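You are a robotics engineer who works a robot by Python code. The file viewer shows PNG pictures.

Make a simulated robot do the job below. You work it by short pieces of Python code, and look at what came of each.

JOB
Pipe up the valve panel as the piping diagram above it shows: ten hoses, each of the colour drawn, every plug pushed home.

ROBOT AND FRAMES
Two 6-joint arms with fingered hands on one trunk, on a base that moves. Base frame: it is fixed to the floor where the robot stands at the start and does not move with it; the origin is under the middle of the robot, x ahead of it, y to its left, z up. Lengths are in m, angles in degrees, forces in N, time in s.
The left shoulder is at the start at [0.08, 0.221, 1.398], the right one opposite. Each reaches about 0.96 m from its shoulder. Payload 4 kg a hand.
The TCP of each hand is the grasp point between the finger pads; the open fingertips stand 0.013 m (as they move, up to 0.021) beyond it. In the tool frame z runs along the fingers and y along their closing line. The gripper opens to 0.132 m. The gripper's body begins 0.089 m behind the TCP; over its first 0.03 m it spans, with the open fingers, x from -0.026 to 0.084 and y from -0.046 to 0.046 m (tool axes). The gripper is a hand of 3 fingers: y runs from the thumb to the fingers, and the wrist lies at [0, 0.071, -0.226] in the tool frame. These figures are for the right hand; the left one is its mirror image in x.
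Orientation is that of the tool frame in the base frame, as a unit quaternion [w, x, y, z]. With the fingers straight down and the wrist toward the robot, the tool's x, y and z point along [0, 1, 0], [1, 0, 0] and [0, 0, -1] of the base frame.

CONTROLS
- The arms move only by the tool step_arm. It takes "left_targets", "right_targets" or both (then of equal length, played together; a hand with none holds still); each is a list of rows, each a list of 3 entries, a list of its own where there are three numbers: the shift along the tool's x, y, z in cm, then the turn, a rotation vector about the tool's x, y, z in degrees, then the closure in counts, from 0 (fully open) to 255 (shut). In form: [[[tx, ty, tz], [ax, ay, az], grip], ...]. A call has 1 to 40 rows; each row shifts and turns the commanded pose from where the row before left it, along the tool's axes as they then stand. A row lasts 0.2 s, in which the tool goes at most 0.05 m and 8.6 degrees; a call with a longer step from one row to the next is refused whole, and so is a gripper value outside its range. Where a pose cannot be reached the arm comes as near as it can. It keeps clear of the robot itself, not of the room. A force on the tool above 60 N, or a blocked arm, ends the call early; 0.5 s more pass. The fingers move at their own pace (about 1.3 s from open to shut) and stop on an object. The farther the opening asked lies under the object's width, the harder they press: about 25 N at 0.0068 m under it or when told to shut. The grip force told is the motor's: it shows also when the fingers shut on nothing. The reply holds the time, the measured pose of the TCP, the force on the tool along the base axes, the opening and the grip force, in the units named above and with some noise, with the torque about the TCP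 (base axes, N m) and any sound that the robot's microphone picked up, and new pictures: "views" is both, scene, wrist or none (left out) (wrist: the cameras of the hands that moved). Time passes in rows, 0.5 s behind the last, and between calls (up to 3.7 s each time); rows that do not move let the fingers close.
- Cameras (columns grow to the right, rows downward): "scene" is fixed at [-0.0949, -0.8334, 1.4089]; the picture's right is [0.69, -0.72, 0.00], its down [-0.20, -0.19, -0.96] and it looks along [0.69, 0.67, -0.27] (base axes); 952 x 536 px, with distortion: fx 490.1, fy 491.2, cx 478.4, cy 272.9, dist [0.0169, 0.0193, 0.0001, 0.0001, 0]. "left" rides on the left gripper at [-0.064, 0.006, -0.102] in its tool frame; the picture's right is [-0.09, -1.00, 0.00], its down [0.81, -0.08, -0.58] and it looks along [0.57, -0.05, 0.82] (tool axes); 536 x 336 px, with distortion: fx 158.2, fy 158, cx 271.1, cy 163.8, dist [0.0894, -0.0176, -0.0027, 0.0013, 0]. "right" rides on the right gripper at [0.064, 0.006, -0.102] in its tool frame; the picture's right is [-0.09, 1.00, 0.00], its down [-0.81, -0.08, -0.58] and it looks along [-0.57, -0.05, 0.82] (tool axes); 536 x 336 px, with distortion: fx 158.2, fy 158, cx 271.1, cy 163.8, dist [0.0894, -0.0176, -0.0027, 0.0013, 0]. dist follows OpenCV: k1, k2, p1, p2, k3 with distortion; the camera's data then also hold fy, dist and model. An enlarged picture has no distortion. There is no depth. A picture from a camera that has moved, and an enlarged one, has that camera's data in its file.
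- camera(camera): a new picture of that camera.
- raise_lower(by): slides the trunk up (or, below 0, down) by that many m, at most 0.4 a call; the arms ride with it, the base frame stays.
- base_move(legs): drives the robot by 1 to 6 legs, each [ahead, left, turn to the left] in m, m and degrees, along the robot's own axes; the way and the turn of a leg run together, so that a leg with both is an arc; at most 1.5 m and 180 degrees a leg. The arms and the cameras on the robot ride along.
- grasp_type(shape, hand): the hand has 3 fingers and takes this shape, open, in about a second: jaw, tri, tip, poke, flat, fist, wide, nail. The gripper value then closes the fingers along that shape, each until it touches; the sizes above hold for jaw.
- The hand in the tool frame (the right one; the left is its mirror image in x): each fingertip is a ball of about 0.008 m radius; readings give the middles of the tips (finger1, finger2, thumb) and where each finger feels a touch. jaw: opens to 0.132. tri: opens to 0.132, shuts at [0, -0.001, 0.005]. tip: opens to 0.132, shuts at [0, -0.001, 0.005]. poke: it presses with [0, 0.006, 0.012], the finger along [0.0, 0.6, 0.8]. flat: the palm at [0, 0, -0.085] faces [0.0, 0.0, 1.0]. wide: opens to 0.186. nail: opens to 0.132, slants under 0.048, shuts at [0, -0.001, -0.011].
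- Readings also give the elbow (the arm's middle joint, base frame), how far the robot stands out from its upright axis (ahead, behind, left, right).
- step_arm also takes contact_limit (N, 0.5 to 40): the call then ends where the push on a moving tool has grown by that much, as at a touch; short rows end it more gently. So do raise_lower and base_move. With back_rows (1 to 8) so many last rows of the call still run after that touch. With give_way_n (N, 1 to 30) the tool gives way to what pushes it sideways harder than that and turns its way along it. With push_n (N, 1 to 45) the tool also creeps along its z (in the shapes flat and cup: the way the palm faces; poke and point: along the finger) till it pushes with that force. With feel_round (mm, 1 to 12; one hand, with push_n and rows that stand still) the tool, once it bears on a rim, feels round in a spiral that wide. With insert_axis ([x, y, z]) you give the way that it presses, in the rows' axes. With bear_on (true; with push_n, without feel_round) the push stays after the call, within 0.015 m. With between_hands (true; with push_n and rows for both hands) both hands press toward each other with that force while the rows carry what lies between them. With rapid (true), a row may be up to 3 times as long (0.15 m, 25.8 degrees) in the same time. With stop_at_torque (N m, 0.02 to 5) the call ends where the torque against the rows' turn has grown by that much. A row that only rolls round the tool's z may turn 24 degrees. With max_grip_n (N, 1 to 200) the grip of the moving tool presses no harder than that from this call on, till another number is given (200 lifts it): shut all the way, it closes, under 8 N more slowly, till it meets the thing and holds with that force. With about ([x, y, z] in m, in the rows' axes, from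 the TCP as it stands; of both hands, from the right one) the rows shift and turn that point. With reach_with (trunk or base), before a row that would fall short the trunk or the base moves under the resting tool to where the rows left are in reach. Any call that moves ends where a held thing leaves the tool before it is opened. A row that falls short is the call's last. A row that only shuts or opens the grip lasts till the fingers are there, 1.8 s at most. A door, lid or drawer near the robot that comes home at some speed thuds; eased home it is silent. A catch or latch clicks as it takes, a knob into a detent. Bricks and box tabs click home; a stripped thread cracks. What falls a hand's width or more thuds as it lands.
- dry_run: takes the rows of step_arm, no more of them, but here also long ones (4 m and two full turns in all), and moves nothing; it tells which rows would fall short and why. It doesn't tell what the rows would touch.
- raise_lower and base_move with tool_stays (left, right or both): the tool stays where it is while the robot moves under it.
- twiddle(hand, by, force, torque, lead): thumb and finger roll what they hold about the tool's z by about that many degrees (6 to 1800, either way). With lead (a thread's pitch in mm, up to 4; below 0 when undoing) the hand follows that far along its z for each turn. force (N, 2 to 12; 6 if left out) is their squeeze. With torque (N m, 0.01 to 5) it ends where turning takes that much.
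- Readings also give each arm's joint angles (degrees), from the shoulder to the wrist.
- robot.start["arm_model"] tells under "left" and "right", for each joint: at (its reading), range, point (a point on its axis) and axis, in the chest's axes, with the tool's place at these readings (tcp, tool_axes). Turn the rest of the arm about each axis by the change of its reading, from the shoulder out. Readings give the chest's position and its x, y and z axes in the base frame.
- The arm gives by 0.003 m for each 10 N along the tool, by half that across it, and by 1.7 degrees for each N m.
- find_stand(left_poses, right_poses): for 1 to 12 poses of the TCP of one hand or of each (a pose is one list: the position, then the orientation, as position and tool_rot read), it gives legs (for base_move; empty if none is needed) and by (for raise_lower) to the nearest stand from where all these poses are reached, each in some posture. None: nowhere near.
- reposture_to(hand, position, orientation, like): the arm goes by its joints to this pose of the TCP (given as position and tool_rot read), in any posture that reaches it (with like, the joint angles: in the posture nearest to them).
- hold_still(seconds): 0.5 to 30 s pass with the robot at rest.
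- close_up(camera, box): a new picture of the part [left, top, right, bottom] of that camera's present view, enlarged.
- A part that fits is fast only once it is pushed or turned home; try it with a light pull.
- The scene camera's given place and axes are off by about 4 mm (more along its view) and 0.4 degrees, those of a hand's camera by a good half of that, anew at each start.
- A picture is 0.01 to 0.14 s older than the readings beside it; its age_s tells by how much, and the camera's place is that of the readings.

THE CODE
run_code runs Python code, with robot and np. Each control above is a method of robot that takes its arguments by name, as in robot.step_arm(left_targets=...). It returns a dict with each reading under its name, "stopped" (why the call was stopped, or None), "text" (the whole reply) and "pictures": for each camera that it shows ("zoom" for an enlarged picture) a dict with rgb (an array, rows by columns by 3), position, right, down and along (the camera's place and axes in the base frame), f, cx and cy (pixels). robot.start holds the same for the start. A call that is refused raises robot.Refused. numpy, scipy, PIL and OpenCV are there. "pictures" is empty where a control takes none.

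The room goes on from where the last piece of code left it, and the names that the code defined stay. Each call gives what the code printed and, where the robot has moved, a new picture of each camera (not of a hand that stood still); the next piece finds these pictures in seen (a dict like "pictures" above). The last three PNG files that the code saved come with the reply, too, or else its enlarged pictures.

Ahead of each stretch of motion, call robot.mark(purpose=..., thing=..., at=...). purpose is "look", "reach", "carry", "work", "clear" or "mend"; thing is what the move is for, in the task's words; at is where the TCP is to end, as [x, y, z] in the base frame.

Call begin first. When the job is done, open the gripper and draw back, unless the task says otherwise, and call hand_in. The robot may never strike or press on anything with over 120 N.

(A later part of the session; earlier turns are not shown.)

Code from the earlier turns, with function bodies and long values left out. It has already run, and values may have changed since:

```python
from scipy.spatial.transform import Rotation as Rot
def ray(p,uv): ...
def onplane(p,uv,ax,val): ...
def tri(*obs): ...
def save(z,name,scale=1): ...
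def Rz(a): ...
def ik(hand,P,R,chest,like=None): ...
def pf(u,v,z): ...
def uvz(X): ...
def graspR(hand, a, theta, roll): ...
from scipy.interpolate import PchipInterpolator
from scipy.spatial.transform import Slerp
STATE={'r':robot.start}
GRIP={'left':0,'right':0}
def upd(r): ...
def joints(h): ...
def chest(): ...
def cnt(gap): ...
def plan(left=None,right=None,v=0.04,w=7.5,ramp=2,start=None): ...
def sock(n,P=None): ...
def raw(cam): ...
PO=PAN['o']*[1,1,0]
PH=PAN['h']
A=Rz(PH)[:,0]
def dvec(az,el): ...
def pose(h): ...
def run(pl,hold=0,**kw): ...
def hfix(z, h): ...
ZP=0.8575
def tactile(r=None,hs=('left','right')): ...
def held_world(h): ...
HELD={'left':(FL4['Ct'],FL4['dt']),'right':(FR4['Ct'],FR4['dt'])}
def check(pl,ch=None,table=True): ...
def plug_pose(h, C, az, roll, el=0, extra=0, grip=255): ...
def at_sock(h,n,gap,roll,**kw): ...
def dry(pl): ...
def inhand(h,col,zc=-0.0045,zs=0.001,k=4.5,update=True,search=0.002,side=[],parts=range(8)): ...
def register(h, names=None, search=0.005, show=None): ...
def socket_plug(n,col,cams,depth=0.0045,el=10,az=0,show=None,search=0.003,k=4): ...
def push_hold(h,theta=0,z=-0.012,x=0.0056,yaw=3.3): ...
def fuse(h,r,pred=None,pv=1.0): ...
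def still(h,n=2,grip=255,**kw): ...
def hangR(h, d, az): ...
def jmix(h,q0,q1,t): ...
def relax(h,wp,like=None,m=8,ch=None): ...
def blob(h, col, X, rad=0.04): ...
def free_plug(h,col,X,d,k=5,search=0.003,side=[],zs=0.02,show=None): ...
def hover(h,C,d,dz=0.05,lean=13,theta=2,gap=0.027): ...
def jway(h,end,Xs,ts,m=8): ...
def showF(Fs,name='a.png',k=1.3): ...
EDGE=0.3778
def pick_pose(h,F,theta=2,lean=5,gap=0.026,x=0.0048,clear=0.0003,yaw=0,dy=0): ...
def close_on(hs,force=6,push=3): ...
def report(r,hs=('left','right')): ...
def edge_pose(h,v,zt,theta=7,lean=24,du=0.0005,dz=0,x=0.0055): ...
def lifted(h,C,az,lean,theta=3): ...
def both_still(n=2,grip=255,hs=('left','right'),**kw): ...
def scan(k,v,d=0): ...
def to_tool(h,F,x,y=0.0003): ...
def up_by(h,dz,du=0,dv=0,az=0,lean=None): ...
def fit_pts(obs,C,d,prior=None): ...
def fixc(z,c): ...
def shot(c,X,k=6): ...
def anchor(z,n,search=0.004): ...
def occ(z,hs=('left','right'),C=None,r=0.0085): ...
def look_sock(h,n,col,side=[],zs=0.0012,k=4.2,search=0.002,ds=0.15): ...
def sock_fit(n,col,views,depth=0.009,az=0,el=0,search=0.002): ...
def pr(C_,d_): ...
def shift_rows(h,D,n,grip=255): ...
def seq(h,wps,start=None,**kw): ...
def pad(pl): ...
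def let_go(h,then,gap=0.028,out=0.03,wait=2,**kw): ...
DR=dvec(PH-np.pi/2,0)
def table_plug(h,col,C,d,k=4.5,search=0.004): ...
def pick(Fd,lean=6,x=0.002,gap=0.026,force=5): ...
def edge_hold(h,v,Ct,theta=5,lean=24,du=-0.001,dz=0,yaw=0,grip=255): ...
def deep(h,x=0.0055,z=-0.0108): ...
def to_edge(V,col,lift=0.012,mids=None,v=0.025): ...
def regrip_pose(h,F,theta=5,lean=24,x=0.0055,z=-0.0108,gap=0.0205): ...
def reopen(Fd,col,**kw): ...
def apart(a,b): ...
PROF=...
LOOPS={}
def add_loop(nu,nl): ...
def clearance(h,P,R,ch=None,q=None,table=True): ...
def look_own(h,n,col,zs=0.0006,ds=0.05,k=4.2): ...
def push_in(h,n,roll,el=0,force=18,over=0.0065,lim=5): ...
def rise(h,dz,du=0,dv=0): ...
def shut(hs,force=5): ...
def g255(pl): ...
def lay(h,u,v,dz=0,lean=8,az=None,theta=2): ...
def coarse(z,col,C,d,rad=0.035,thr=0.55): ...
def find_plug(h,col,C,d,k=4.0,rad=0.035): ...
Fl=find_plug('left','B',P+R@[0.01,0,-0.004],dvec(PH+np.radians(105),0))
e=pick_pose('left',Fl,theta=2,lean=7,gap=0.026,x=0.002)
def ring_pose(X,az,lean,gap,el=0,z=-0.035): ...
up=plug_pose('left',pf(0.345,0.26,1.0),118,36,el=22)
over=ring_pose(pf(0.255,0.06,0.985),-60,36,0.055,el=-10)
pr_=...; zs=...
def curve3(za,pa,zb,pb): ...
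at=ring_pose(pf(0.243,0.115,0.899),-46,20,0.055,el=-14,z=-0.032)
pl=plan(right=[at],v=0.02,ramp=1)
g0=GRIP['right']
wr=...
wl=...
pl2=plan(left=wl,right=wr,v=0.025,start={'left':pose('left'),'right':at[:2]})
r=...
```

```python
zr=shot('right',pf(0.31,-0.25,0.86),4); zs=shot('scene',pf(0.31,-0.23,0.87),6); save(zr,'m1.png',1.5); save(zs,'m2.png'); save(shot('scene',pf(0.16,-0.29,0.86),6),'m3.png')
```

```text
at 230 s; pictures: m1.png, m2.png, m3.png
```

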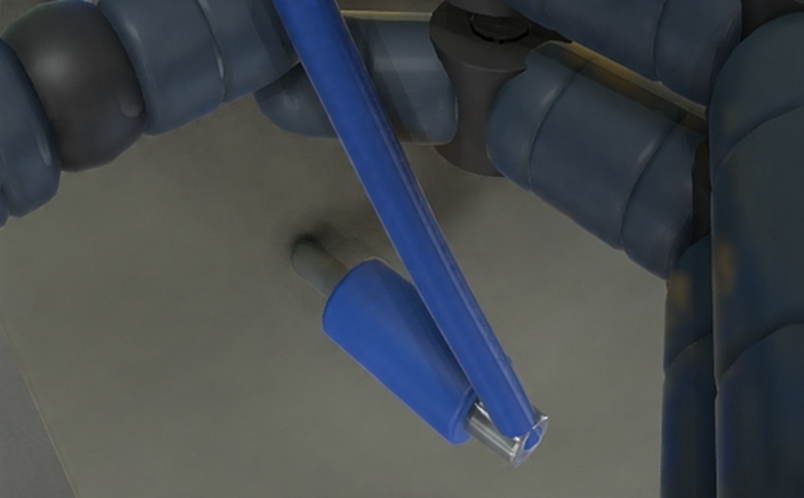

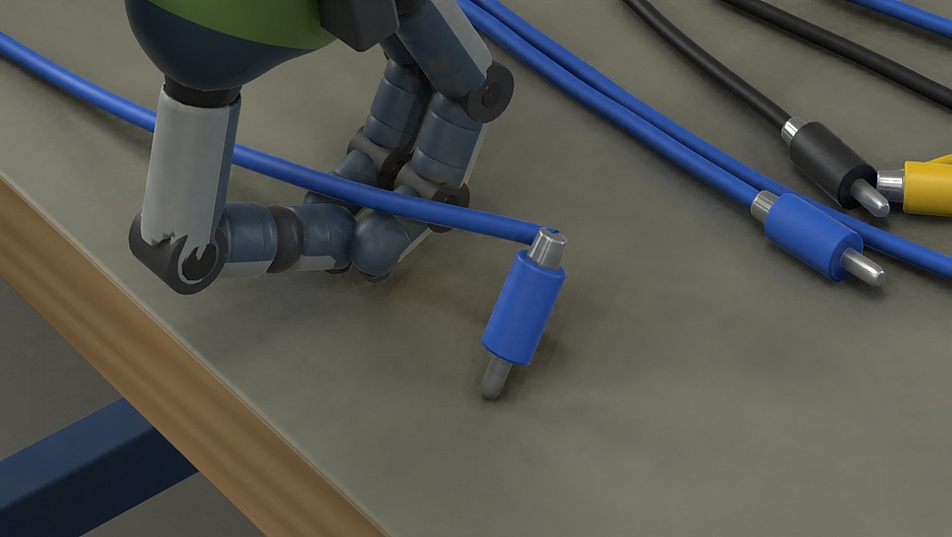

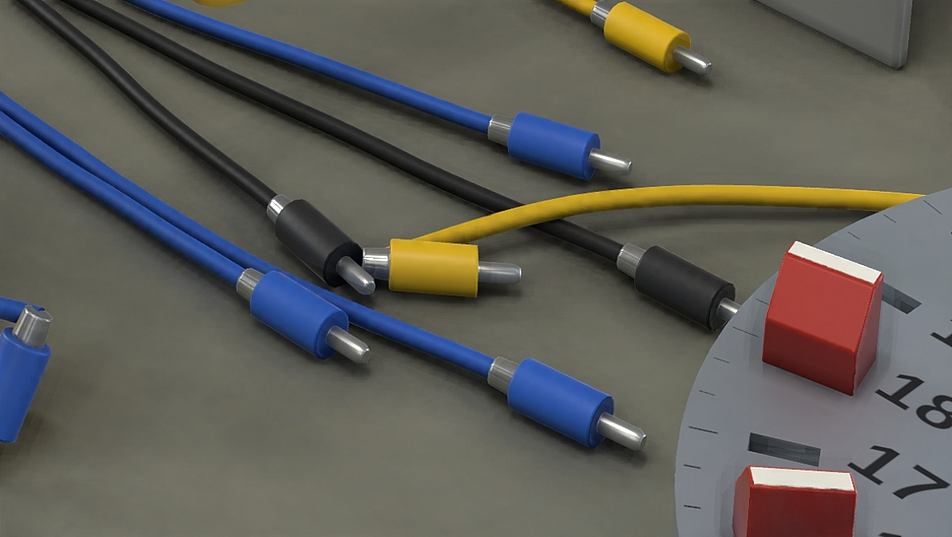

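```python
tip=tri((zr,np.array([303,247])/1.5),(zs,np.array([492,394.]))); fer=tri((zr,np.array([530,438])/1.5),(zs,np.array([552,234.])))
tip=tip[0] if isinstance(tip,tuple) else tip; fer=fer[0] if isinstance(fer,tuple) else fer
print(uvz(tip),uvz(fer),np.linalg.norm(tip-fer))
t_,f_=uvz(tip),uvz(fer); du=np.clip(t_[0]-f_[0]-0.012,0,0.015); dv=t_[1]+0.052-f_[1]; print(du,dv)
if 0.02<dv<0.08:
    wl=[rise('left',0.004,0,dv*0.5),rise('left',0.001,0,dv)]; wr=[rise('right',0.002,du*0.7,dv*0.5),rise('right',0.0,du,dv)]
    pl=plan(left=wl,right=wr,v=0.015,ramp=1); g=cnt(0.032)
    pl['right']+=[(wr[-1][0],wr[-1][1],g)]; pl['left']+=[pl['left'][-1]]; check(pl)
    if dry(pl):
        robot.mark(purpose='carry',thing='blue hose, far end',at=wr[-1][0].round(3).tolist())
        r=run(pl); tactile(hs=['left']); zr=shot('right',pf(t_[0]-0.01,t_[1]+0.026,ZP),4); save(zr,'m1.png',1.5)
```

```text
[ 0.325  -0.2548  0.8512] [ 0.3022 -0.254   0.8916] 0.04637862939715445
0.01082036827966949 0.05114625726458499
left rows 6 min margin 11 at 0 jump 3 end q [  23.  -17.    0.   92.  -13. -102.  -22.] clear [(3.8, 'table', 'ttip', 0), (253.3, 'sB1V', 'wrist', 0), (253.4, 'sPUMP', 'wrist', 5), (257.0, 'sB1P', 'wrist', 0)]
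right rows 6 min margin 12 at 0 jump 3 end q [ -37.  -14.    0.   89.   16. -101.   37.] clear [(6.0, 'table', 'ttip', 0), (70.7, 'loopB3P', 'fk', 0), (185.9, 'disc', 'fk', 0), (218.9, 'pB3P', 'wrist', 0)]
hands apart 0.218
t 232.0 stopped None chest z 1.5841 []
  left uvz [0.3278 0.254  0.8533] F [0.2, -0.2, -0.7] M [0.01, 0.0, -0.04] gap 0.0082 gf 6.0 q [23, -17, 0, 92, -13, -102, -22]
  right uvz [ 0.3378 -0.1385  0.8552] F [-0.4, 0.1, -0.1] M [-0.01, 0.03, -0.01] gap 0.0314 gf 0.0 q [-38, -14, 0, 90, 17, -101, 38]
  err left [ 1.  -0.2  0.1] mm 0.12 deg
  err right [0.  0.7 0.4] mm 0.02 deg
  left gf 6.0 gap 0.0082 touch [[-0.01, 0.0075, -0.006], [0.0131, 0.0075, -0.0062], [-0.0006, -0.0055, -0.0082]]
at 232 s; pictures: scene, right, left, m1.png
```

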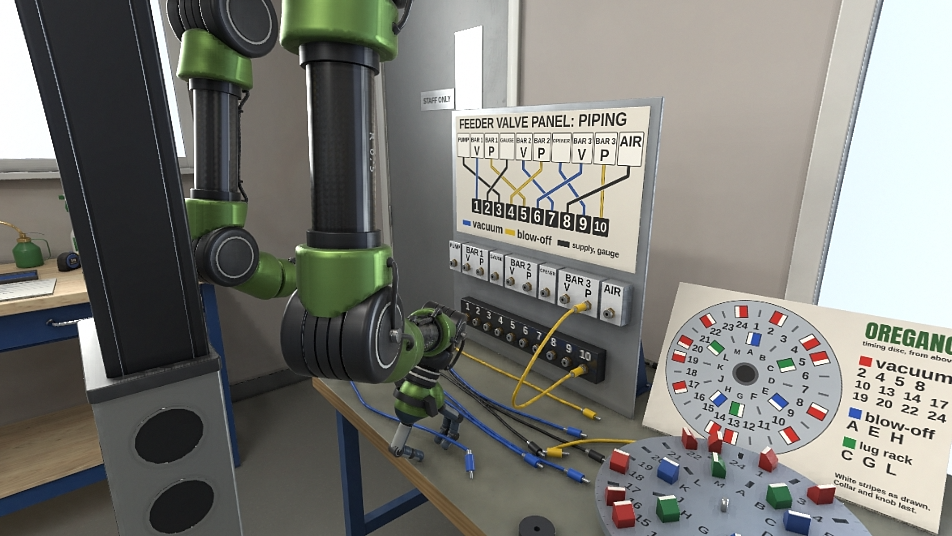

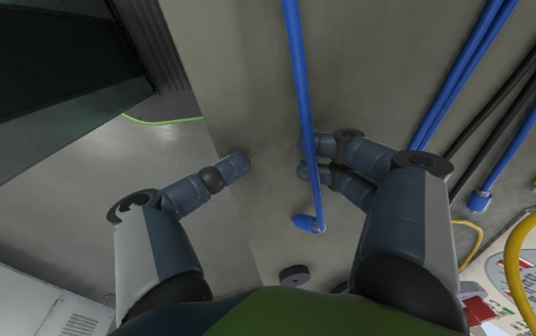

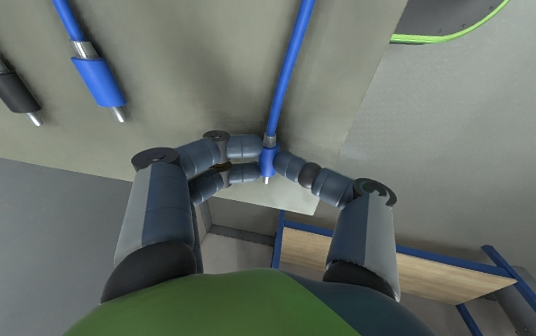

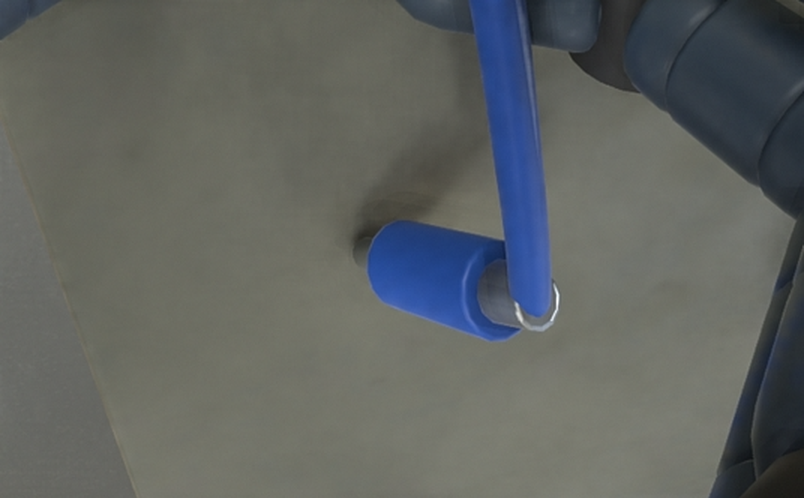

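```python
P,R=pose('right'); o=pf(0,0,0)
wr=[(P+pf(-0.003,0,0.002)-o,R,cnt(0.048)),(P+pf(-0.006,0,0.012)-o,R,cnt(0.072)),(P+pf(-0.008,-0.005,0.02)-o,R,cnt(0.08)),(P+pf(-0.012,-0.02,0.035)-o,Rz(np.radians(-4))@graspR('right',DR,2,13),cnt(0.08))]
pl={'right':[(P,R,GRIP['right'])]+[wr[0],wr[1],wr[2],wr[2],wr[3]]}; check(pl)
if dry(pl):
    robot.mark(purpose='clear',thing='blue hose, far end',at=wr[-1][0].round(3).tolist())
    r=run(pl); zr=shot('right',pf(0.32,-0.22,ZP),3.5); save(zr,'m1.png',1.5); tactile(hs=['left'])
```

```text
right rows 5 min margin 10 at 3 jump 5 end q [ -33.  -17.    0.   99.   15. -104.   39.] clear [(6.5, 'table', 'ttip', 0), (68.9, 'loopB3P', 'fk', 5), (214.1, 'disc', 'fk', 5), (226.1, 'p10', 'fk', 5)]
hands apart 0.217
t 233.7 stopped None chest z 1.5841 []
  right uvz [ 0.326  -0.1585  0.8897] F [1.1, 0.6, 0.5] M [-0.04, -0.02, 0.04] gap 0.0809 gf 0.1 q [-33, -18, 0, 99, 16, -104, 39]
  err right [-0.2 -0.  -0.5] mm 0.40 deg
  left gf 6.4 gap 0.008 touch [[-0.0099, 0.0066, -0.0077], [0.0107, 0.0068, -0.0047], [-0.0004, -0.0057, -0.0092]]
at 234 s; pictures: scene, right, m1.png
```

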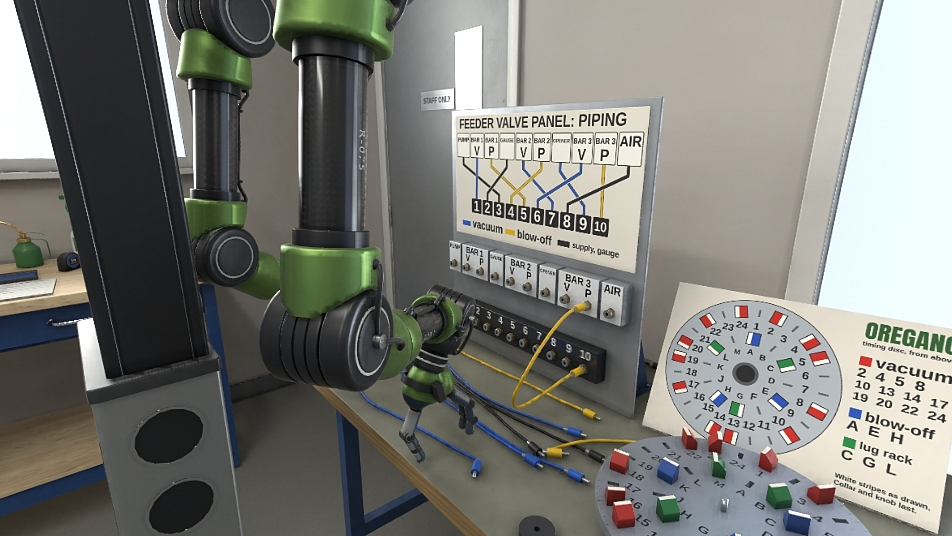

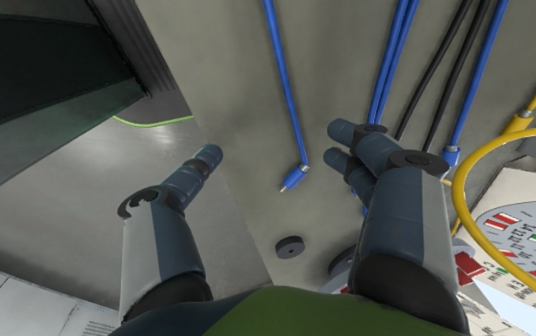

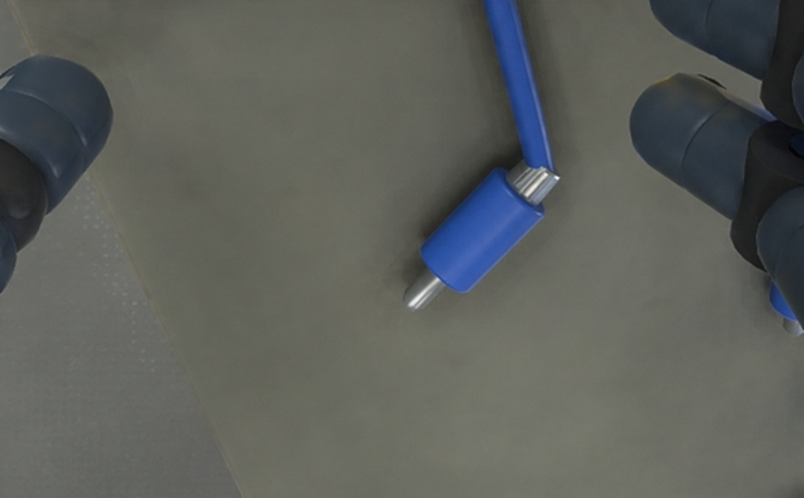

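```python
Fr=find_plug('right','B',onplane(zr,np.array([482,230])/1.5,2,ZP),dvec(PH-np.radians(130),0)); showF([Fr],'m1.png')
e=pick_pose('right',Fr,theta=2,lean=7,gap=0.026,x=0.002); P,R=pose('right')
m=(e[0]+[0,0,0.028],graspR('right',Fr['d'],2,11),cnt(0.03))
pl=plan(right=[m,(e[0]+[0,0,0.011],e[1],e[2]),e],v=0.018,ramp=1); check(pl)
if Fr['rms']<1 and dry(pl):
    robot.mark(purpose='reach',thing='blue hose, right plug',at=e[0].round(3).tolist())
    run(pl); Fr=table_plug('right','B',Fr['C'],Fr['d'],search=0.002); showF([Fr],'m2.png')
```

```text
right table plug [ 0.3019 -0.2212  0.8575] az -139.1 moved [1.2 1.3 0. ] tool [-59.4  21.   39.7] [85] rms 0.24
right rows 9 min margin 11 at 0 jump 5 end q [-10. -15.   0.  89.  27. -94.  57.] clear [(3.2, 'table', 'ttip', 9), (45.5, 'loopB3P', 'cam', 9), (115.8, 'disc', 'fk', 8), (192.7, 'pB3P', 'wrist', 9)]
hands apart 0.238
t 236.1 stopped None chest z 1.5841 []
  right uvz [ 0.3    -0.221   0.8505] F [0.1, 0.2, -0.3] M [-0.01, 0.0, 0.0] gap 0.0276 gf 0.0 q [-10, -16, 0, 90, 27, -94, 57]
  err right [-0.3 -0.1 -0.5] mm 0.42 deg
right table plug [ 0.3015 -0.222   0.8574] az -139.2 moved [ 0.3 -0.8 -0.1] tool [-2.   0.6 -6.8] [85] rms 0.55
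at 236 s; pictures: scene, right, m1.png, m2.png
```

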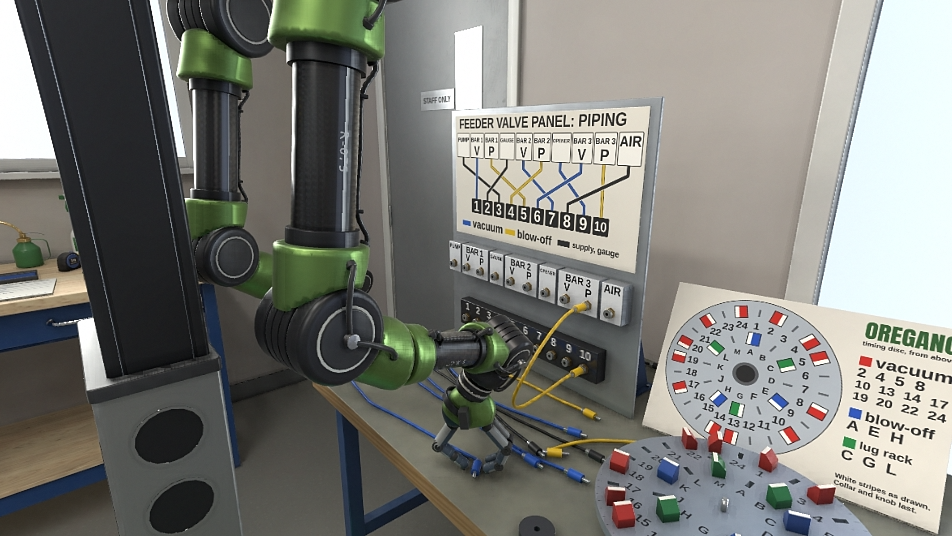

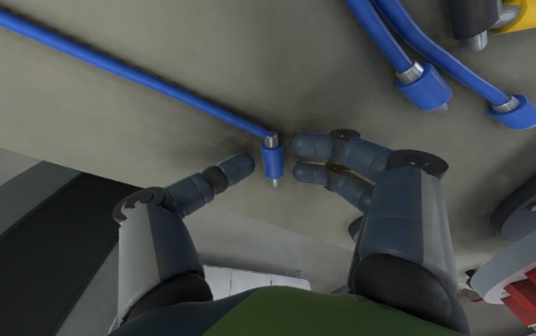

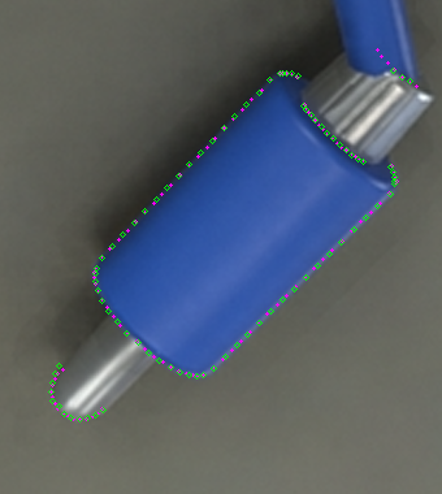

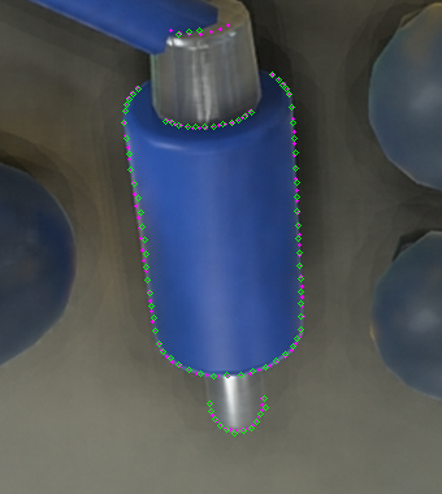

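```python
r=close_on(['right'],5,3); HELD['right']=(np.array([-0.002,0,-0.0065]),np.array([-np.cos(0.03),0,0.03]))
HELD['left']=(np.array([0.001,0,-0.0052]),np.array([1,0,0.])); Fi=inhand('left','B',zc=-0.0052,zs=0.0004)
V={'left':0.180,'right':0.180-0.4872}
mids={'left':[plug_pose('left',pf(0.338,0.235,ZP+0.014),90,13)],'right':[plug_pose('right',pf(0.322,-0.243,ZP+0.014),-118,13)]}
if 0.007<r['right_finger_gap']<0.013:
    Fd=to_edge(V,'B',mids=mids); showF([Fi]+list(Fd.values()),'m1.png')
```

```text
t 238.2 stopped None chest z 1.5841 ['left_mean force: [-0.28, -0.06, 0.14]', 'right_mean force: [0.0, -0.04, 3.04]']
  right uvz [ 0.2991 -0.2208  0.8507] F [0.5, -0.3, 4.0] M [0.02, -0.01, 0.0] gap 0.0088 gf 5.1 q [-10, -16, 0, 90, 27, -94, 57]
  right gf 5.1 gap 0.0088 touch [[0.0102, 0.0073, -0.0075], [-0.0107, 0.0061, -0.0067], [0.0, -0.0057, -0.0111]]
left in hand C [ 2.   0.3 -4.8] tilt 2.4 yaw -0.8 tip [28.3 -0.  -3.7] rms 0.54 [55]
left rows 10 min margin 13 at 0 jump 4 end q [  8. -34.   0. 102.  -4. -83.  -4.] clear [(4.8, 'table', 'ttip', 0), (252.2, 'sPUMP', 'wrist', 0), (255.1, 'sB1V', 'wrist', 0), (263.0, 's1', 'rk', 0)]
right rows 10 min margin 17 at 4 jump 9 end q [  0. -34.   0. 102.  -2. -84.   3.] clear [(2.8, 'table', 'ttip', 0), (45.8, 'loopB3P', 'cam', 0), (69.9, 'disc', 'fk', 9), (193.3, 'pB3P', 'wrist', 0)]
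hands apart 0.300
t 241.4 stopped None chest z 1.5838 []
  left uvz [0.3754 0.1777 0.8529] F [0.0, 1.3, 1.1] M [-0.05, 0.03, -0.02] gap 0.0081 gf 5.8 q [8, -35, 0, 102, -4, -84, -4]
  right uvz [ 0.3751 -0.3052  0.8523] F [-0.5, 0.9, 3.5] M [0.01, -0.02, -0.01] gap 0.0082 gf 5.4 q [0, -35, 0, 102, -2, -83, 3]
  err left [-0.4 -0.6 -0.5] mm 0.62 deg
  err right [-0.9  0.5  0.3] mm 0.27 deg
  left gf 5.8 gap 0.0081 touch [[-0.0103, 0.0058, -0.0064], [0.0098, 0.0056, -0.0058], [-0.0003, -0.0056, -0.0086]]
  right gf 5.4 gap 0.0082 touch [[0.0092, 0.0056, -0.007], [-0.0124, 0.0063, -0.0047], [0.0, -0.0058, -0.0103]]
left table plug [0.3776 0.1793 0.8575] az 92.5 moved [-0.9 -0.6 -0. ] tool [ 1.9 -0.2 -5. ] [54] rms 0.51
right table plug [ 0.3773 -0.3076  0.8575] az -92.4 moved [-0.5 -0.4 -0. ] tool [-2.8  0.2 -5.5] [54] rms 0.38
at 241 s; pictures: scene, right, left, m1.png
```

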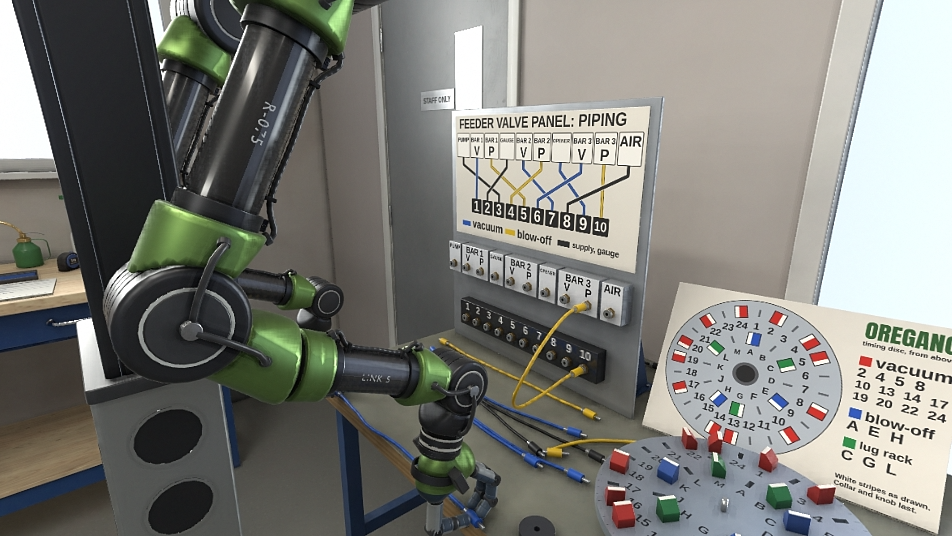

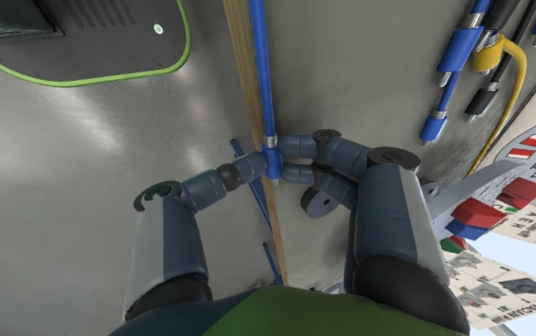

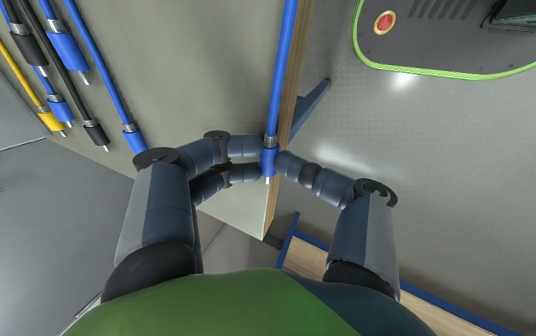

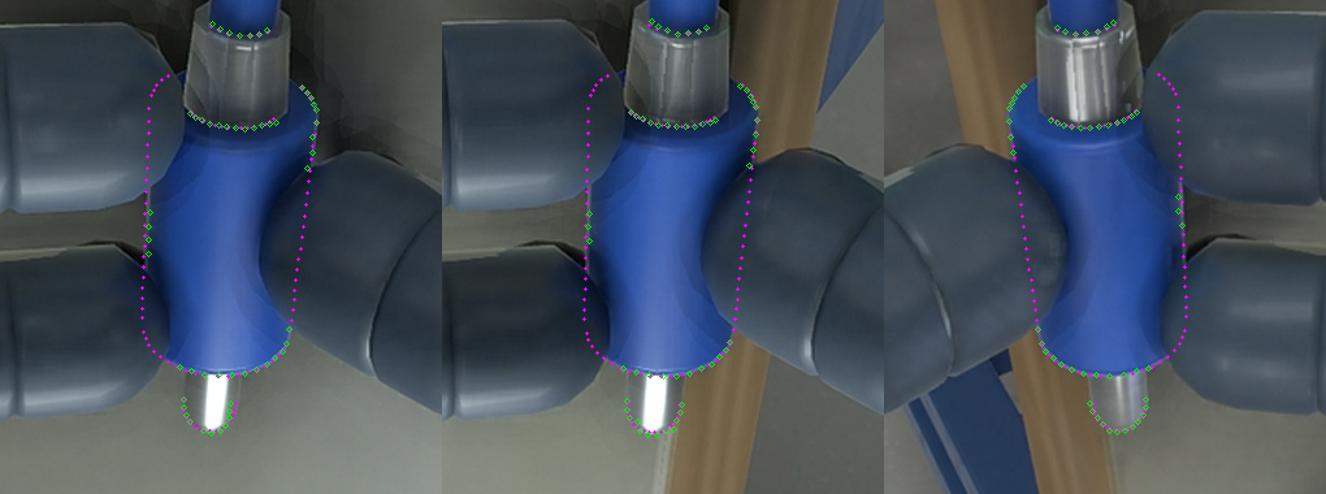

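```python
def reopen(Fd,col,**kw):
    pl={}; G={}
    for h,F in Fd.items():
        k={a:(b[h] if isinstance(b,dict) else b) for a,b in kw.items()}; P,R=pose(h)
        s=A*max(-0.001,uvz(F['C'])[0]-(EDGE-0.0016)); G[h]=dict(C=F['C']+s,d=F['d']); Fz=max(0,STATE['r'][h+'_contact_force'][2]-1)*0.0003
        e=regrip_pose(h,G[h],**k); P1=P+s; pl[h]=[(P-[0,0,Fz],R,255),(P1,R,255),(P1,R,e[2]),((P1+e[0])/2,Slerp([0,1],Rot.from_matrix([R,e[1]]))(0.5).as_matrix(),e[2]),e]
    robot.mark(purpose='reach',thing='hose plugs, deeper grip',at=e[0].round(3).tolist())
    run(pl); return {h:table_plug(h,col,F['C'],F['d'],search=0.003) for h,F in G.items()}
Fd=reopen(Fd,'B',x=0.0027,theta=4,z=-0.0108); showF(list(Fd.values()),'m1.png')
```

```text
t 243.5 stopped None chest z 1.5837 []
  left uvz [0.3719 0.1778 0.8475] F [0.1, 0.1, -0.2] M [0.02, 0.02, -0.02] gap 0.0203 gf 0.0 q [5, -34, 0, 101, -4, -82, 1]
  right uvz [ 0.3712 -0.3059  0.8467] F [-0.4, 1.0, 0.0] M [-0.01, 0.01, -0.03] gap 0.0208 gf 0.1 q [-1, -34, 0, 100, -2, -83, 5]
  err left [0.  0.2 0.2] mm 0.48 deg
  err right [ 0.7 -0.1 -0.7] mm 0.46 deg
left table plug [0.3764 0.179  0.8573] az 90.2 moved [-0.3 -0.3 -0.1] tool [  2.2   0.  -10.7] [86] rms 0.84
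right table plug [ 0.3768 -0.3076  0.8576] az -91.8 moved [-0.6  0.1  0.1] tool [ -2.6  -0.6 -12.1] [89] rms 0.33
at 244 s; pictures: scene, right, left, m1.png
```

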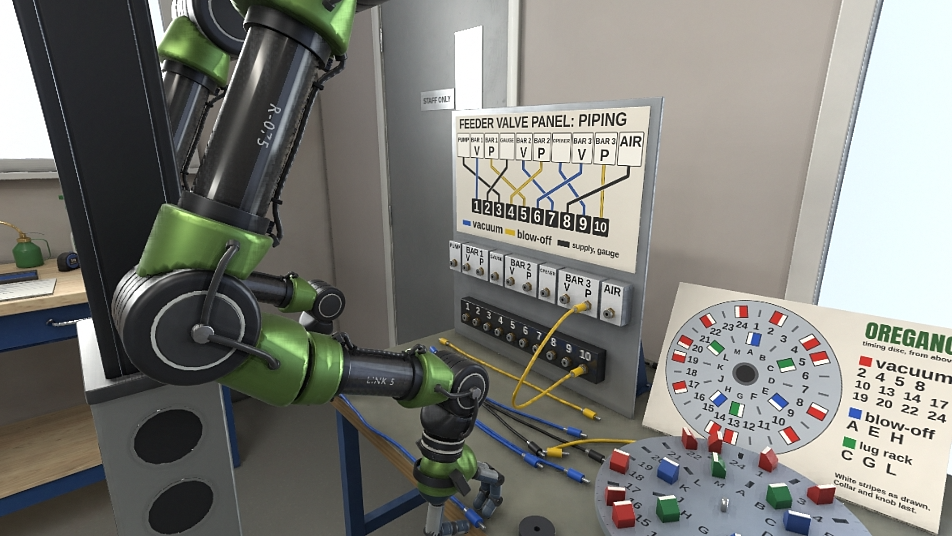

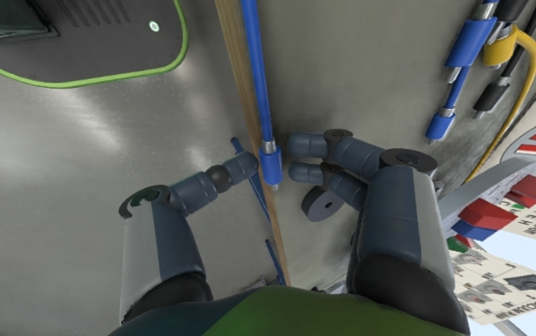

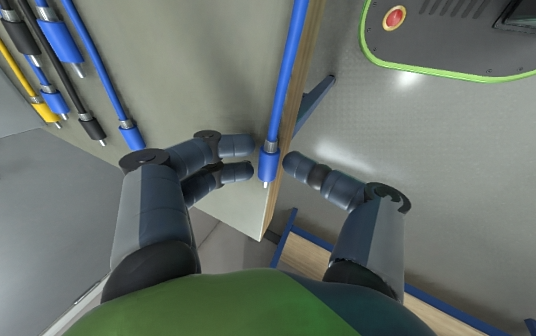

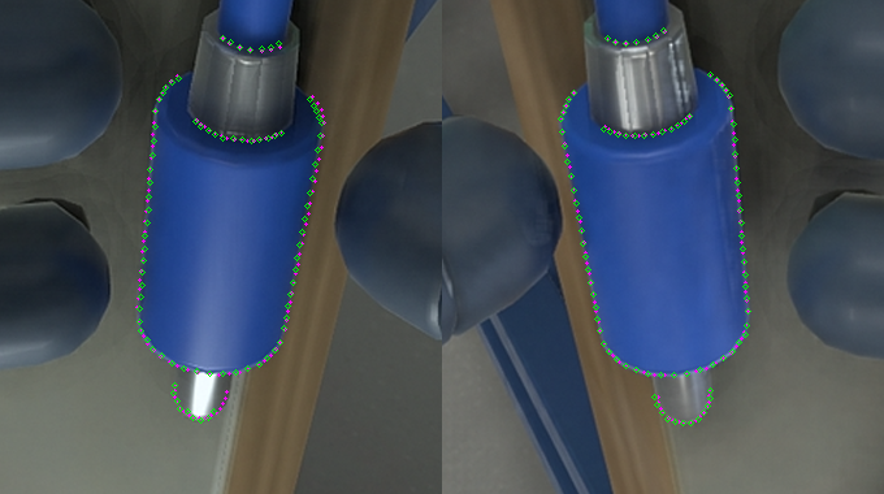

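```python
from scipy.optimize import minimize
LH=0.449; NS=22
def rod(P0,t0,P1,Lg=0.2,T=None,table=True):
    # clamped at P0 with tangent t0, pinned at P1 ; unit: w=1 N/m ; returns nodes, tangents, moment at clamp, force at pin
    l=LH/NS; EI=Lg**3
    if T is None:
        s=(np.arange(NS)+0.5)/NS; c=(P1-P0); T=np.outer(1-s*2,t0)*0.9+c/LH; T[:,2]-=0.3*(1-2*s)
    def nodes(T): U=T/np.linalg.norm(T,axis=1)[:,None]; return U,np.vstack([P0,P0+np.cumsum(U,0)*l])
    K=4e3
    def E(x):
        T=x.reshape(NS,3); n=np.linalg.norm(T,axis=1)[:,None]; U,X=nodes(T); D=np.diff(np.vstack([t0,U]),axis=0); wt=np.r_[2,np.ones(NS-1)][:,None]
        e=EI/(2*l)*(wt*D*D).sum(); gU=EI/l*wt*D; gU[:-1]-=gU[1:].copy(); gX=np.zeros_like(X)
        e+=l*(X[1:,2]-P0[2]).sum(); gX[1:,2]+=l; r=X[-1]-P1; e+=K/2*r@r; gX[-1]+=K*r
        if table: pen=np.minimum(X[:,2]-0.856,0); e+=100*(pen**2).sum(); gX[:,2]+=200*pen
        gU+=np.cumsum(gX[:0:-1],0)[::-1]*l; g=(gU-U*(gU*U).sum(1)[:,None])/n
        e+=0.01*((n-1)**2).sum(); g+=0.02*(n-1)*U
        return e,g.ravel()
    s=minimize(E,(T/np.linalg.norm(T,axis=1)[:,None]).ravel(),jac=True,method='L-BFGS-B',options=dict(maxiter=1500,ftol=1e-13,gtol=1e-8))
    U,X=nodes(s.x.reshape(NS,3)); return X,U,np.cross(t0,U[0])*2*EI/l,K*(X[-1]-P1)
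def U3(X): return (np.atleast_2d(X)-PO)@Rz(PH)*[-1,1,1]
for Lg in(0.12,0.14,0.16,0.19):
    X,U,M,Fp=rod(sock('10')-A*0.034,-A,sock('B3P')-A*0.032,Lg); p=U3(X)[:,[0,2]]; pp=PchipInterpolator(np.arange(len(p)),p)(np.linspace(0,NS,300))
    print(Lg,(np.linalg.norm(PROF[:,None]-pp[None],axis=2).min(1)*1000).round(1),M.round(4),Fp.round(3))
```

```text
0.12 [ 2.7 18.2 23.  24.6 27.5 11.8 10.1  1.9] [-0.0024 -0.0226 -0.0005] [-0.063  0.176 -0.116]
0.14 [ 0.6 14.9 41.  41.1  4.7  2.8  2.   1.9] [-0.0029 -0.0269 -0.0003] [-0.137  0.039  0.049]
0.16 [ 0.6 21.5 52.9 33.9  4.6 13.   3.   1.9] [-0.0032 -0.0298 -0.0003] [-0.118  0.027  0.172]
0.19 [ 1.  27.  62.8 25.7 13.2 21.8  7.2  2. ] [-0.0038 -0.035  -0.0002] [-0.077  0.022  0.407]
at 244 s; pictures: none, as the robot has not moved
```

```python
def hose_along(pl,Lg=0.17,step=2):
    T=None; out=[]
    for i in range(2,len(pl['left']),step):
        (Pl,Rl,_),(Pr,Rr,_)=pl['left'][i],pl['right'][i]; dl=Rl@HELD['left'][1]; dr=Rr@HELD['right'][1]
        X,T,M,Fp=rod(Pl+Rl@HELD['left'][0]-dl*0.021,-dl,Pr+Rr@HELD['right'][0]-dr*0.019,Lg,T); p=U3(X)
        dd=min([(np.linalg.norm(p[:,None]-L[None],axis=2).min(),k) for k,L in LOOPS.items()])
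        print(i,'mid',p[NS//2].round(3),'low %.3f'%p[:,2].min(),'M tool',(Rl.T@M).round(3),'Fpin',(Rr.T@Fp).round(2),'loop %.3f %s'%dd)
    return p
for h,F in Fd.items(): HELD[h]=push_hold(h,theta=4,z=F['Ct'][2]+0.0003,x=abs(F['Ct'][0]),yaw=1.5)
wr=[rise('right',0.04,-0.012,0.004),relax('right',plug_pose('right',pf(0.27,-0.17,1.04),-55,42),m=8),relax('right',at_sock('right','OPEN',0.06,22),m=6),at_sock('right','OPEN',0.007,15)]
wl=[rise('left',0.04,-0.012,-0.004),plug_pose('left',pf(0.26,0.11,0.99),35,42),plug_pose('left',pf(0.17,-0.03,0.955),0,62),plug_pose('left',pf(0.115,-0.12,0.94),-5,66)]
pl=plan(left=wl,right=wr,v=0.035,w=7); check(pl); p=hose_along(pl)
```

```text
left rows 24 min margin 25 at 3 jump 7 end q [-14.   9.   0.  66.  27. -68. -88.] clear [(4.3, 'table', 'ttip', 0), (56.8, 'loopB3P', 'rdj', 24), (78.7, 'sB2V', 'wrist', 24), (81.0, 'sGAUGE', 'wrist', 24)]
right rows 24 min margin 4 at 17 jump 8 end q [ -25.   23.    0.   82.  -26. -110.  -72.] clear [(3.4, 'table', 'ttip', 0), (16.7, 'sOPEN', 'ftip', 24), (17.8, 'sB2P', 'fdj', 24), (23.1, 'sB3V', 'tk', 24)]
hands apart 0.052
2 mid [ 0.354 -0.066  0.857] low 0.855 M tool [-0.     0.019  0.008] Fpin [-0.27 -0.03  0.11] loop 0.180 B3P
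4 mid [ 0.364 -0.067  0.864] low 0.861 M tool [-0.     0.032  0.017] Fpin [-0.23 -0.09  0.13] loop 0.166 B3P
6 mid [ 0.385 -0.063  0.877] low 0.875 M tool [-0.001  0.034  0.028] Fpin [-0.31 -0.11  0.09] loop 0.151 B3P
8 mid [ 0.4   -0.058  0.895] low 0.893 M tool [-0.002  0.03   0.036] Fpin [-0.33 -0.15  0.04] loop 0.141 B3P
10 mid [ 0.402 -0.055  0.908] low 0.908 M tool [-0.002  0.026  0.038] Fpin [-0.33 -0.18  0.01] loop 0.138 B3P
12 mid [ 0.393 -0.062  0.916] low 0.916 M tool [-0.002  0.023  0.036] Fpin [-0.29 -0.23 -0.02] loop 0.132 B3P
14 mid [ 0.373 -0.082  0.924] low 0.924 M tool [-0.002  0.023  0.033] Fpin [-0.25 -0.27 -0.03] loop 0.117 B3P
16 mid [ 0.341 -0.113  0.936] low 0.932 M tool [-0.001  0.026  0.026] Fpin [-0.19 -0.3  -0.04] loop 0.096 B3P
18 mid [ 0.304 -0.145  0.956] low 0.941 M tool [-0.     0.031  0.015] Fpin [-0.1  -0.32 -0.04] loop 0.073 B3P
20 mid [ 0.274 -0.169  0.991] low 0.949 M tool [0.001 0.032 0.004] Fpin [ 0.01 -0.29 -0.09] loop 0.064 B3P
22 mid [ 0.26  -0.006  1.047] low 0.944 M tool [-0.001 -0.01   0.013] Fpin [ 0.    0.2  -0.08] loop 0.110 B3P
24 mid [0.228 0.008 1.008] low 0.938 M tool [-0.002 -0.014  0.021] Fpin [-0.01  0.26  0.02] loop 0.082 B3P
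at 244 s; pictures: none, as the robot has not moved
```

```python
def shut(hs,force=7):
    r=upd(robot.step_arm(**{h+'_targets':[[[0,0,0],[0,0,0],255]]*2 for h in hs},max_grip_n=force))
    for h in hs: GRIP[h]=255
    tactile(hs=hs); return all(0.007<r[h+'_finger_gap']<0.013 and r[h+'_touch'] is not None and all(t is not None for t in r[h+'_touch']) for h in hs)
if dry(pl) and shut(['left','right']):
    robot.mark(purpose='carry',thing='blue hose to OPENER and 9',at=wr[-1][0].round(3).tolist())
    r=run(g255(pl)); tactile()
    F=look_own('right','OPEN','B'); showF([F],'m1.png')
    if F['good'] and np.abs(F['e'][1:]).max()<5:
        ok=push_in('right','OPEN',15,force=20); print(ok)
        save(shot('right',sock('OPEN')-A*0.015,4.2),'m2.png',1.3); save(shot('left',held_world('left')[0],4.2),'m3.png',1.3)
```

```text
left gf 6.7 gap 0.0121 touch [[-0.0104, 0.0072, -0.0123], [0.0107, 0.0081, -0.0104], [0.0003, -0.0073, -0.0118]]
  right gf 7.3 gap 0.0119 touch [[0.0116, 0.0065, -0.0135], [-0.0123, 0.0076, -0.0111], [0.0002, -0.0086, -0.0142]]
t 250.9 stopped None chest z 1.5837 []
  left uvz [ 0.1159 -0.1289  0.934 ] F [-0.1, 0.7, -0.4] M [0.0, 0.0, -0.03] gap 0.0119 gf 7.0 q [-14, 8, 0, 66, 27, -68, -87]
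  right uvz [ 0.0344 -0.0826  1.0635] F [0.6, -1.1, -0.2] M [-0.01, 0.0, -0.01] gap 0.0117 gf 7.7 q [-25, 21, 0, 84, -26, -110, -72]
  err left [ 1.3 -0.  -1. ] mm 0.12 deg
  err right [ 0.7 -1.   0.1] mm 0.18 deg
  left gf 7.0 gap 0.0119 touch [[-0.0101, 0.0068, -0.0116], [0.0105, 0.0068, -0.0092], [0.0002, -0.0085, -0.0117]]
  right gf 7.7 gap 0.0117 touch [[0.0108, 0.0067, -0.0142], [-0.0114, 0.0064, -0.0118], [-0.0002, -0.008, -0.0141]]
right anchor [-0.2  0.2 -0.3] in hand [ -3.5  -0.  -12.5] tilt 7.1 yaw -0.6 rms 0.58 [62] True
right OPEN tip u,v,z mm [ 5.7 -0.9 -0.7] az 1.5 el -2.8
251.9 None [-0.4, -0.2, 0.3] 0.0114
t 253.5 stopped None chest z 1.5835 ['heard: snap']
  right uvz [ 0.0141 -0.0798  1.0601] F [-13.9, 1.6, -1.0] M [-0.04, -0.18, -0.05] gap 0.0103 gf 19.5 q [-25, 23, 0, 80, -26, -107, -69]
  right gf 19.5 gap 0.0103 touch [[0.0108, 0.0074, -0.0134], [-0.0133, 0.007, -0.0117], [-0.0003, -0.0073, -0.0154]]
right OPEN tip u,v,z mm [-14.3   0.9  -2.6] az 0.0 el -0.2
True
at 253 s; pictures: scene, right, left, m1.png, m2.png, m3.png
```

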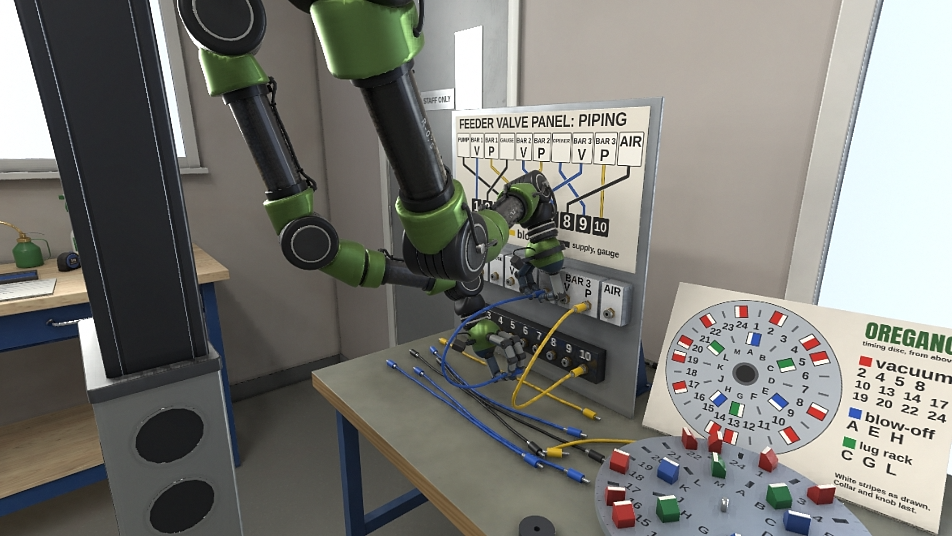

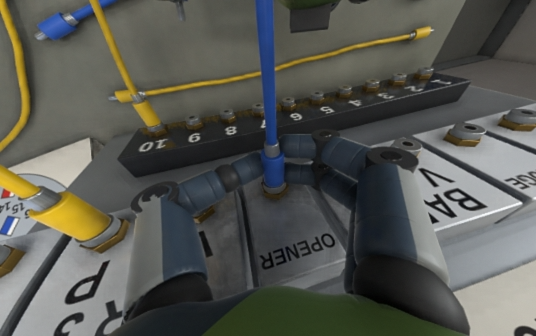

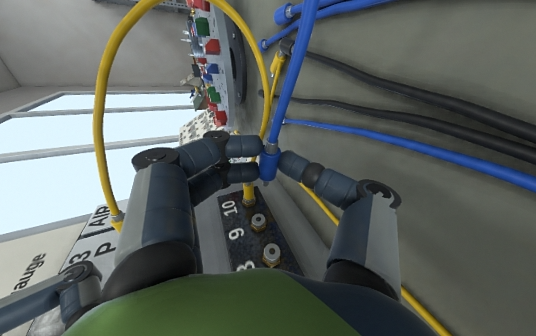

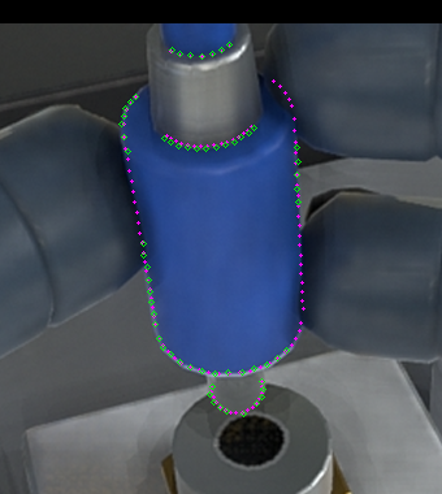

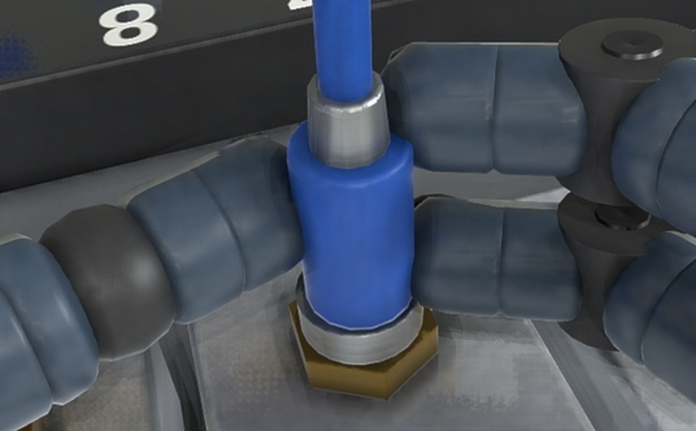

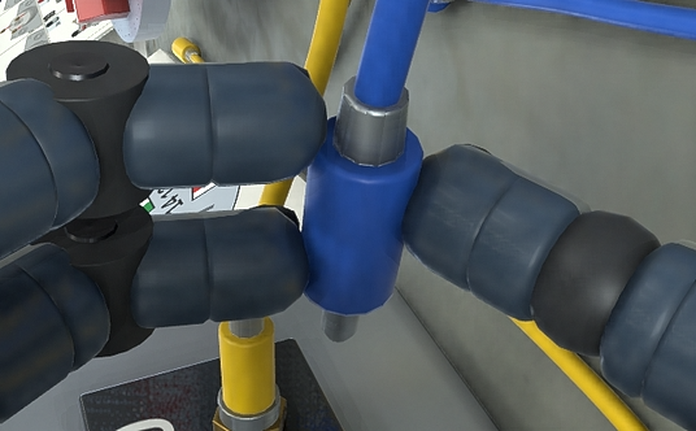

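```python
g=cnt(0.027)
plr=let_go('right',[relax('right',(pf(0.10,-0.17,1.135),graspR('right',A,12,32),g),m=7),relax('right',(pf(0.20,-0.28,1.06),graspR('right',dvec(PH-np.radians(55),0),5,38),g),m=8)],gap=0.026,out=0.03,v=0.03)
pll=seq('left',[at_sock('left','9',0.035,64),at_sock('left','9',0.007,61)],v=0.012,w=4); pll=[pll[0]]*5+pll
pl=pad({'left':pll,'right':plr}); check(pl)
if dry(pl):
    robot.mark(purpose='carry',thing='blue plug to socket 9',at=pll[-1][0].round(3).tolist())
    r=run(pl,max_grip_n=7); tactile(hs=['left'])
    F=look_own('left','9','B'); showF([F],'m1.png')
    if F['good'] and np.abs(F['e'][1:]).max()<5:
        e=at_sock('left','9',-0.02,61); print(clearance('left',e[0],e[1],q=ik('left',e[0],e[1],chest(),joints('left')))[:5])
        ok=push_in('left','9',61,force=20); print(ok)
        save(shot('left',sock('9')-A*0.015,4.2),'m2.png',1.3)
```

```text
left rows 18 min margin 43 at 15 jump 3 end q [-18.  24.   0.  45.  21. -61. -79.] clear [(16.4, 's9', 'ftip', 15), (17.8, 'sB2V', 'wrist', 15), (18.0, 'sB2P', 'wrist', 15), (23.9, 's7', 'body1', 15)]
right rows 18 min margin 3 at 6 jump 10 end q [   5.  -20.    0.  127.   -4. -106.  -38.] clear [(-2.9, 'sOPEN', 'ftip', 0), (-1.4, 'pOPEN', 'ftip', 1), (-1.4, 'sB3V', 'tk', 0), (-1.2, 'sB2P', 'fdj', 0)]
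hands apart 0.062
t 258.4 stopped None chest z 1.5831 []
  left uvz [ 0.0348 -0.1632  0.9291] F [-0.5, 0.4, -0.7] M [0.01, -0.05, -0.01] gap 0.0106 gf 7.4 q [-18, 22, 0, 48, 21, -61, -78]
  right uvz [ 0.1997 -0.2801  1.0629] F [-0.6, -0.8, 0.8] M [-0.02, -0.03, 0.0] gap 0.0269 gf 0.0 q [4, -21, 0, 128, -5, -106, -37]
  err left [ 0.  -0.6 -0.2] mm 0.38 deg
  err right [ 0.3 -0.1  2.9] mm 0.38 deg
  left gf 7.4 gap 0.0106 touch [[-0.0112, 0.0071, -0.0128], [0.0109, 0.0072, -0.0079], [-0.0013, -0.0065, -0.0108]]
left anchor [ 1.4  1.6 -0.2] in hand [  4.2   0.5 -10.2] tilt 10.4 yaw 3.3 rms 0.29 [28] False
left 9 tip u,v,z mm [ 4.  -2.2 -0.1] az -7.7 el 0.9
at 260 s; pictures: scene, right, left, m1.png
```

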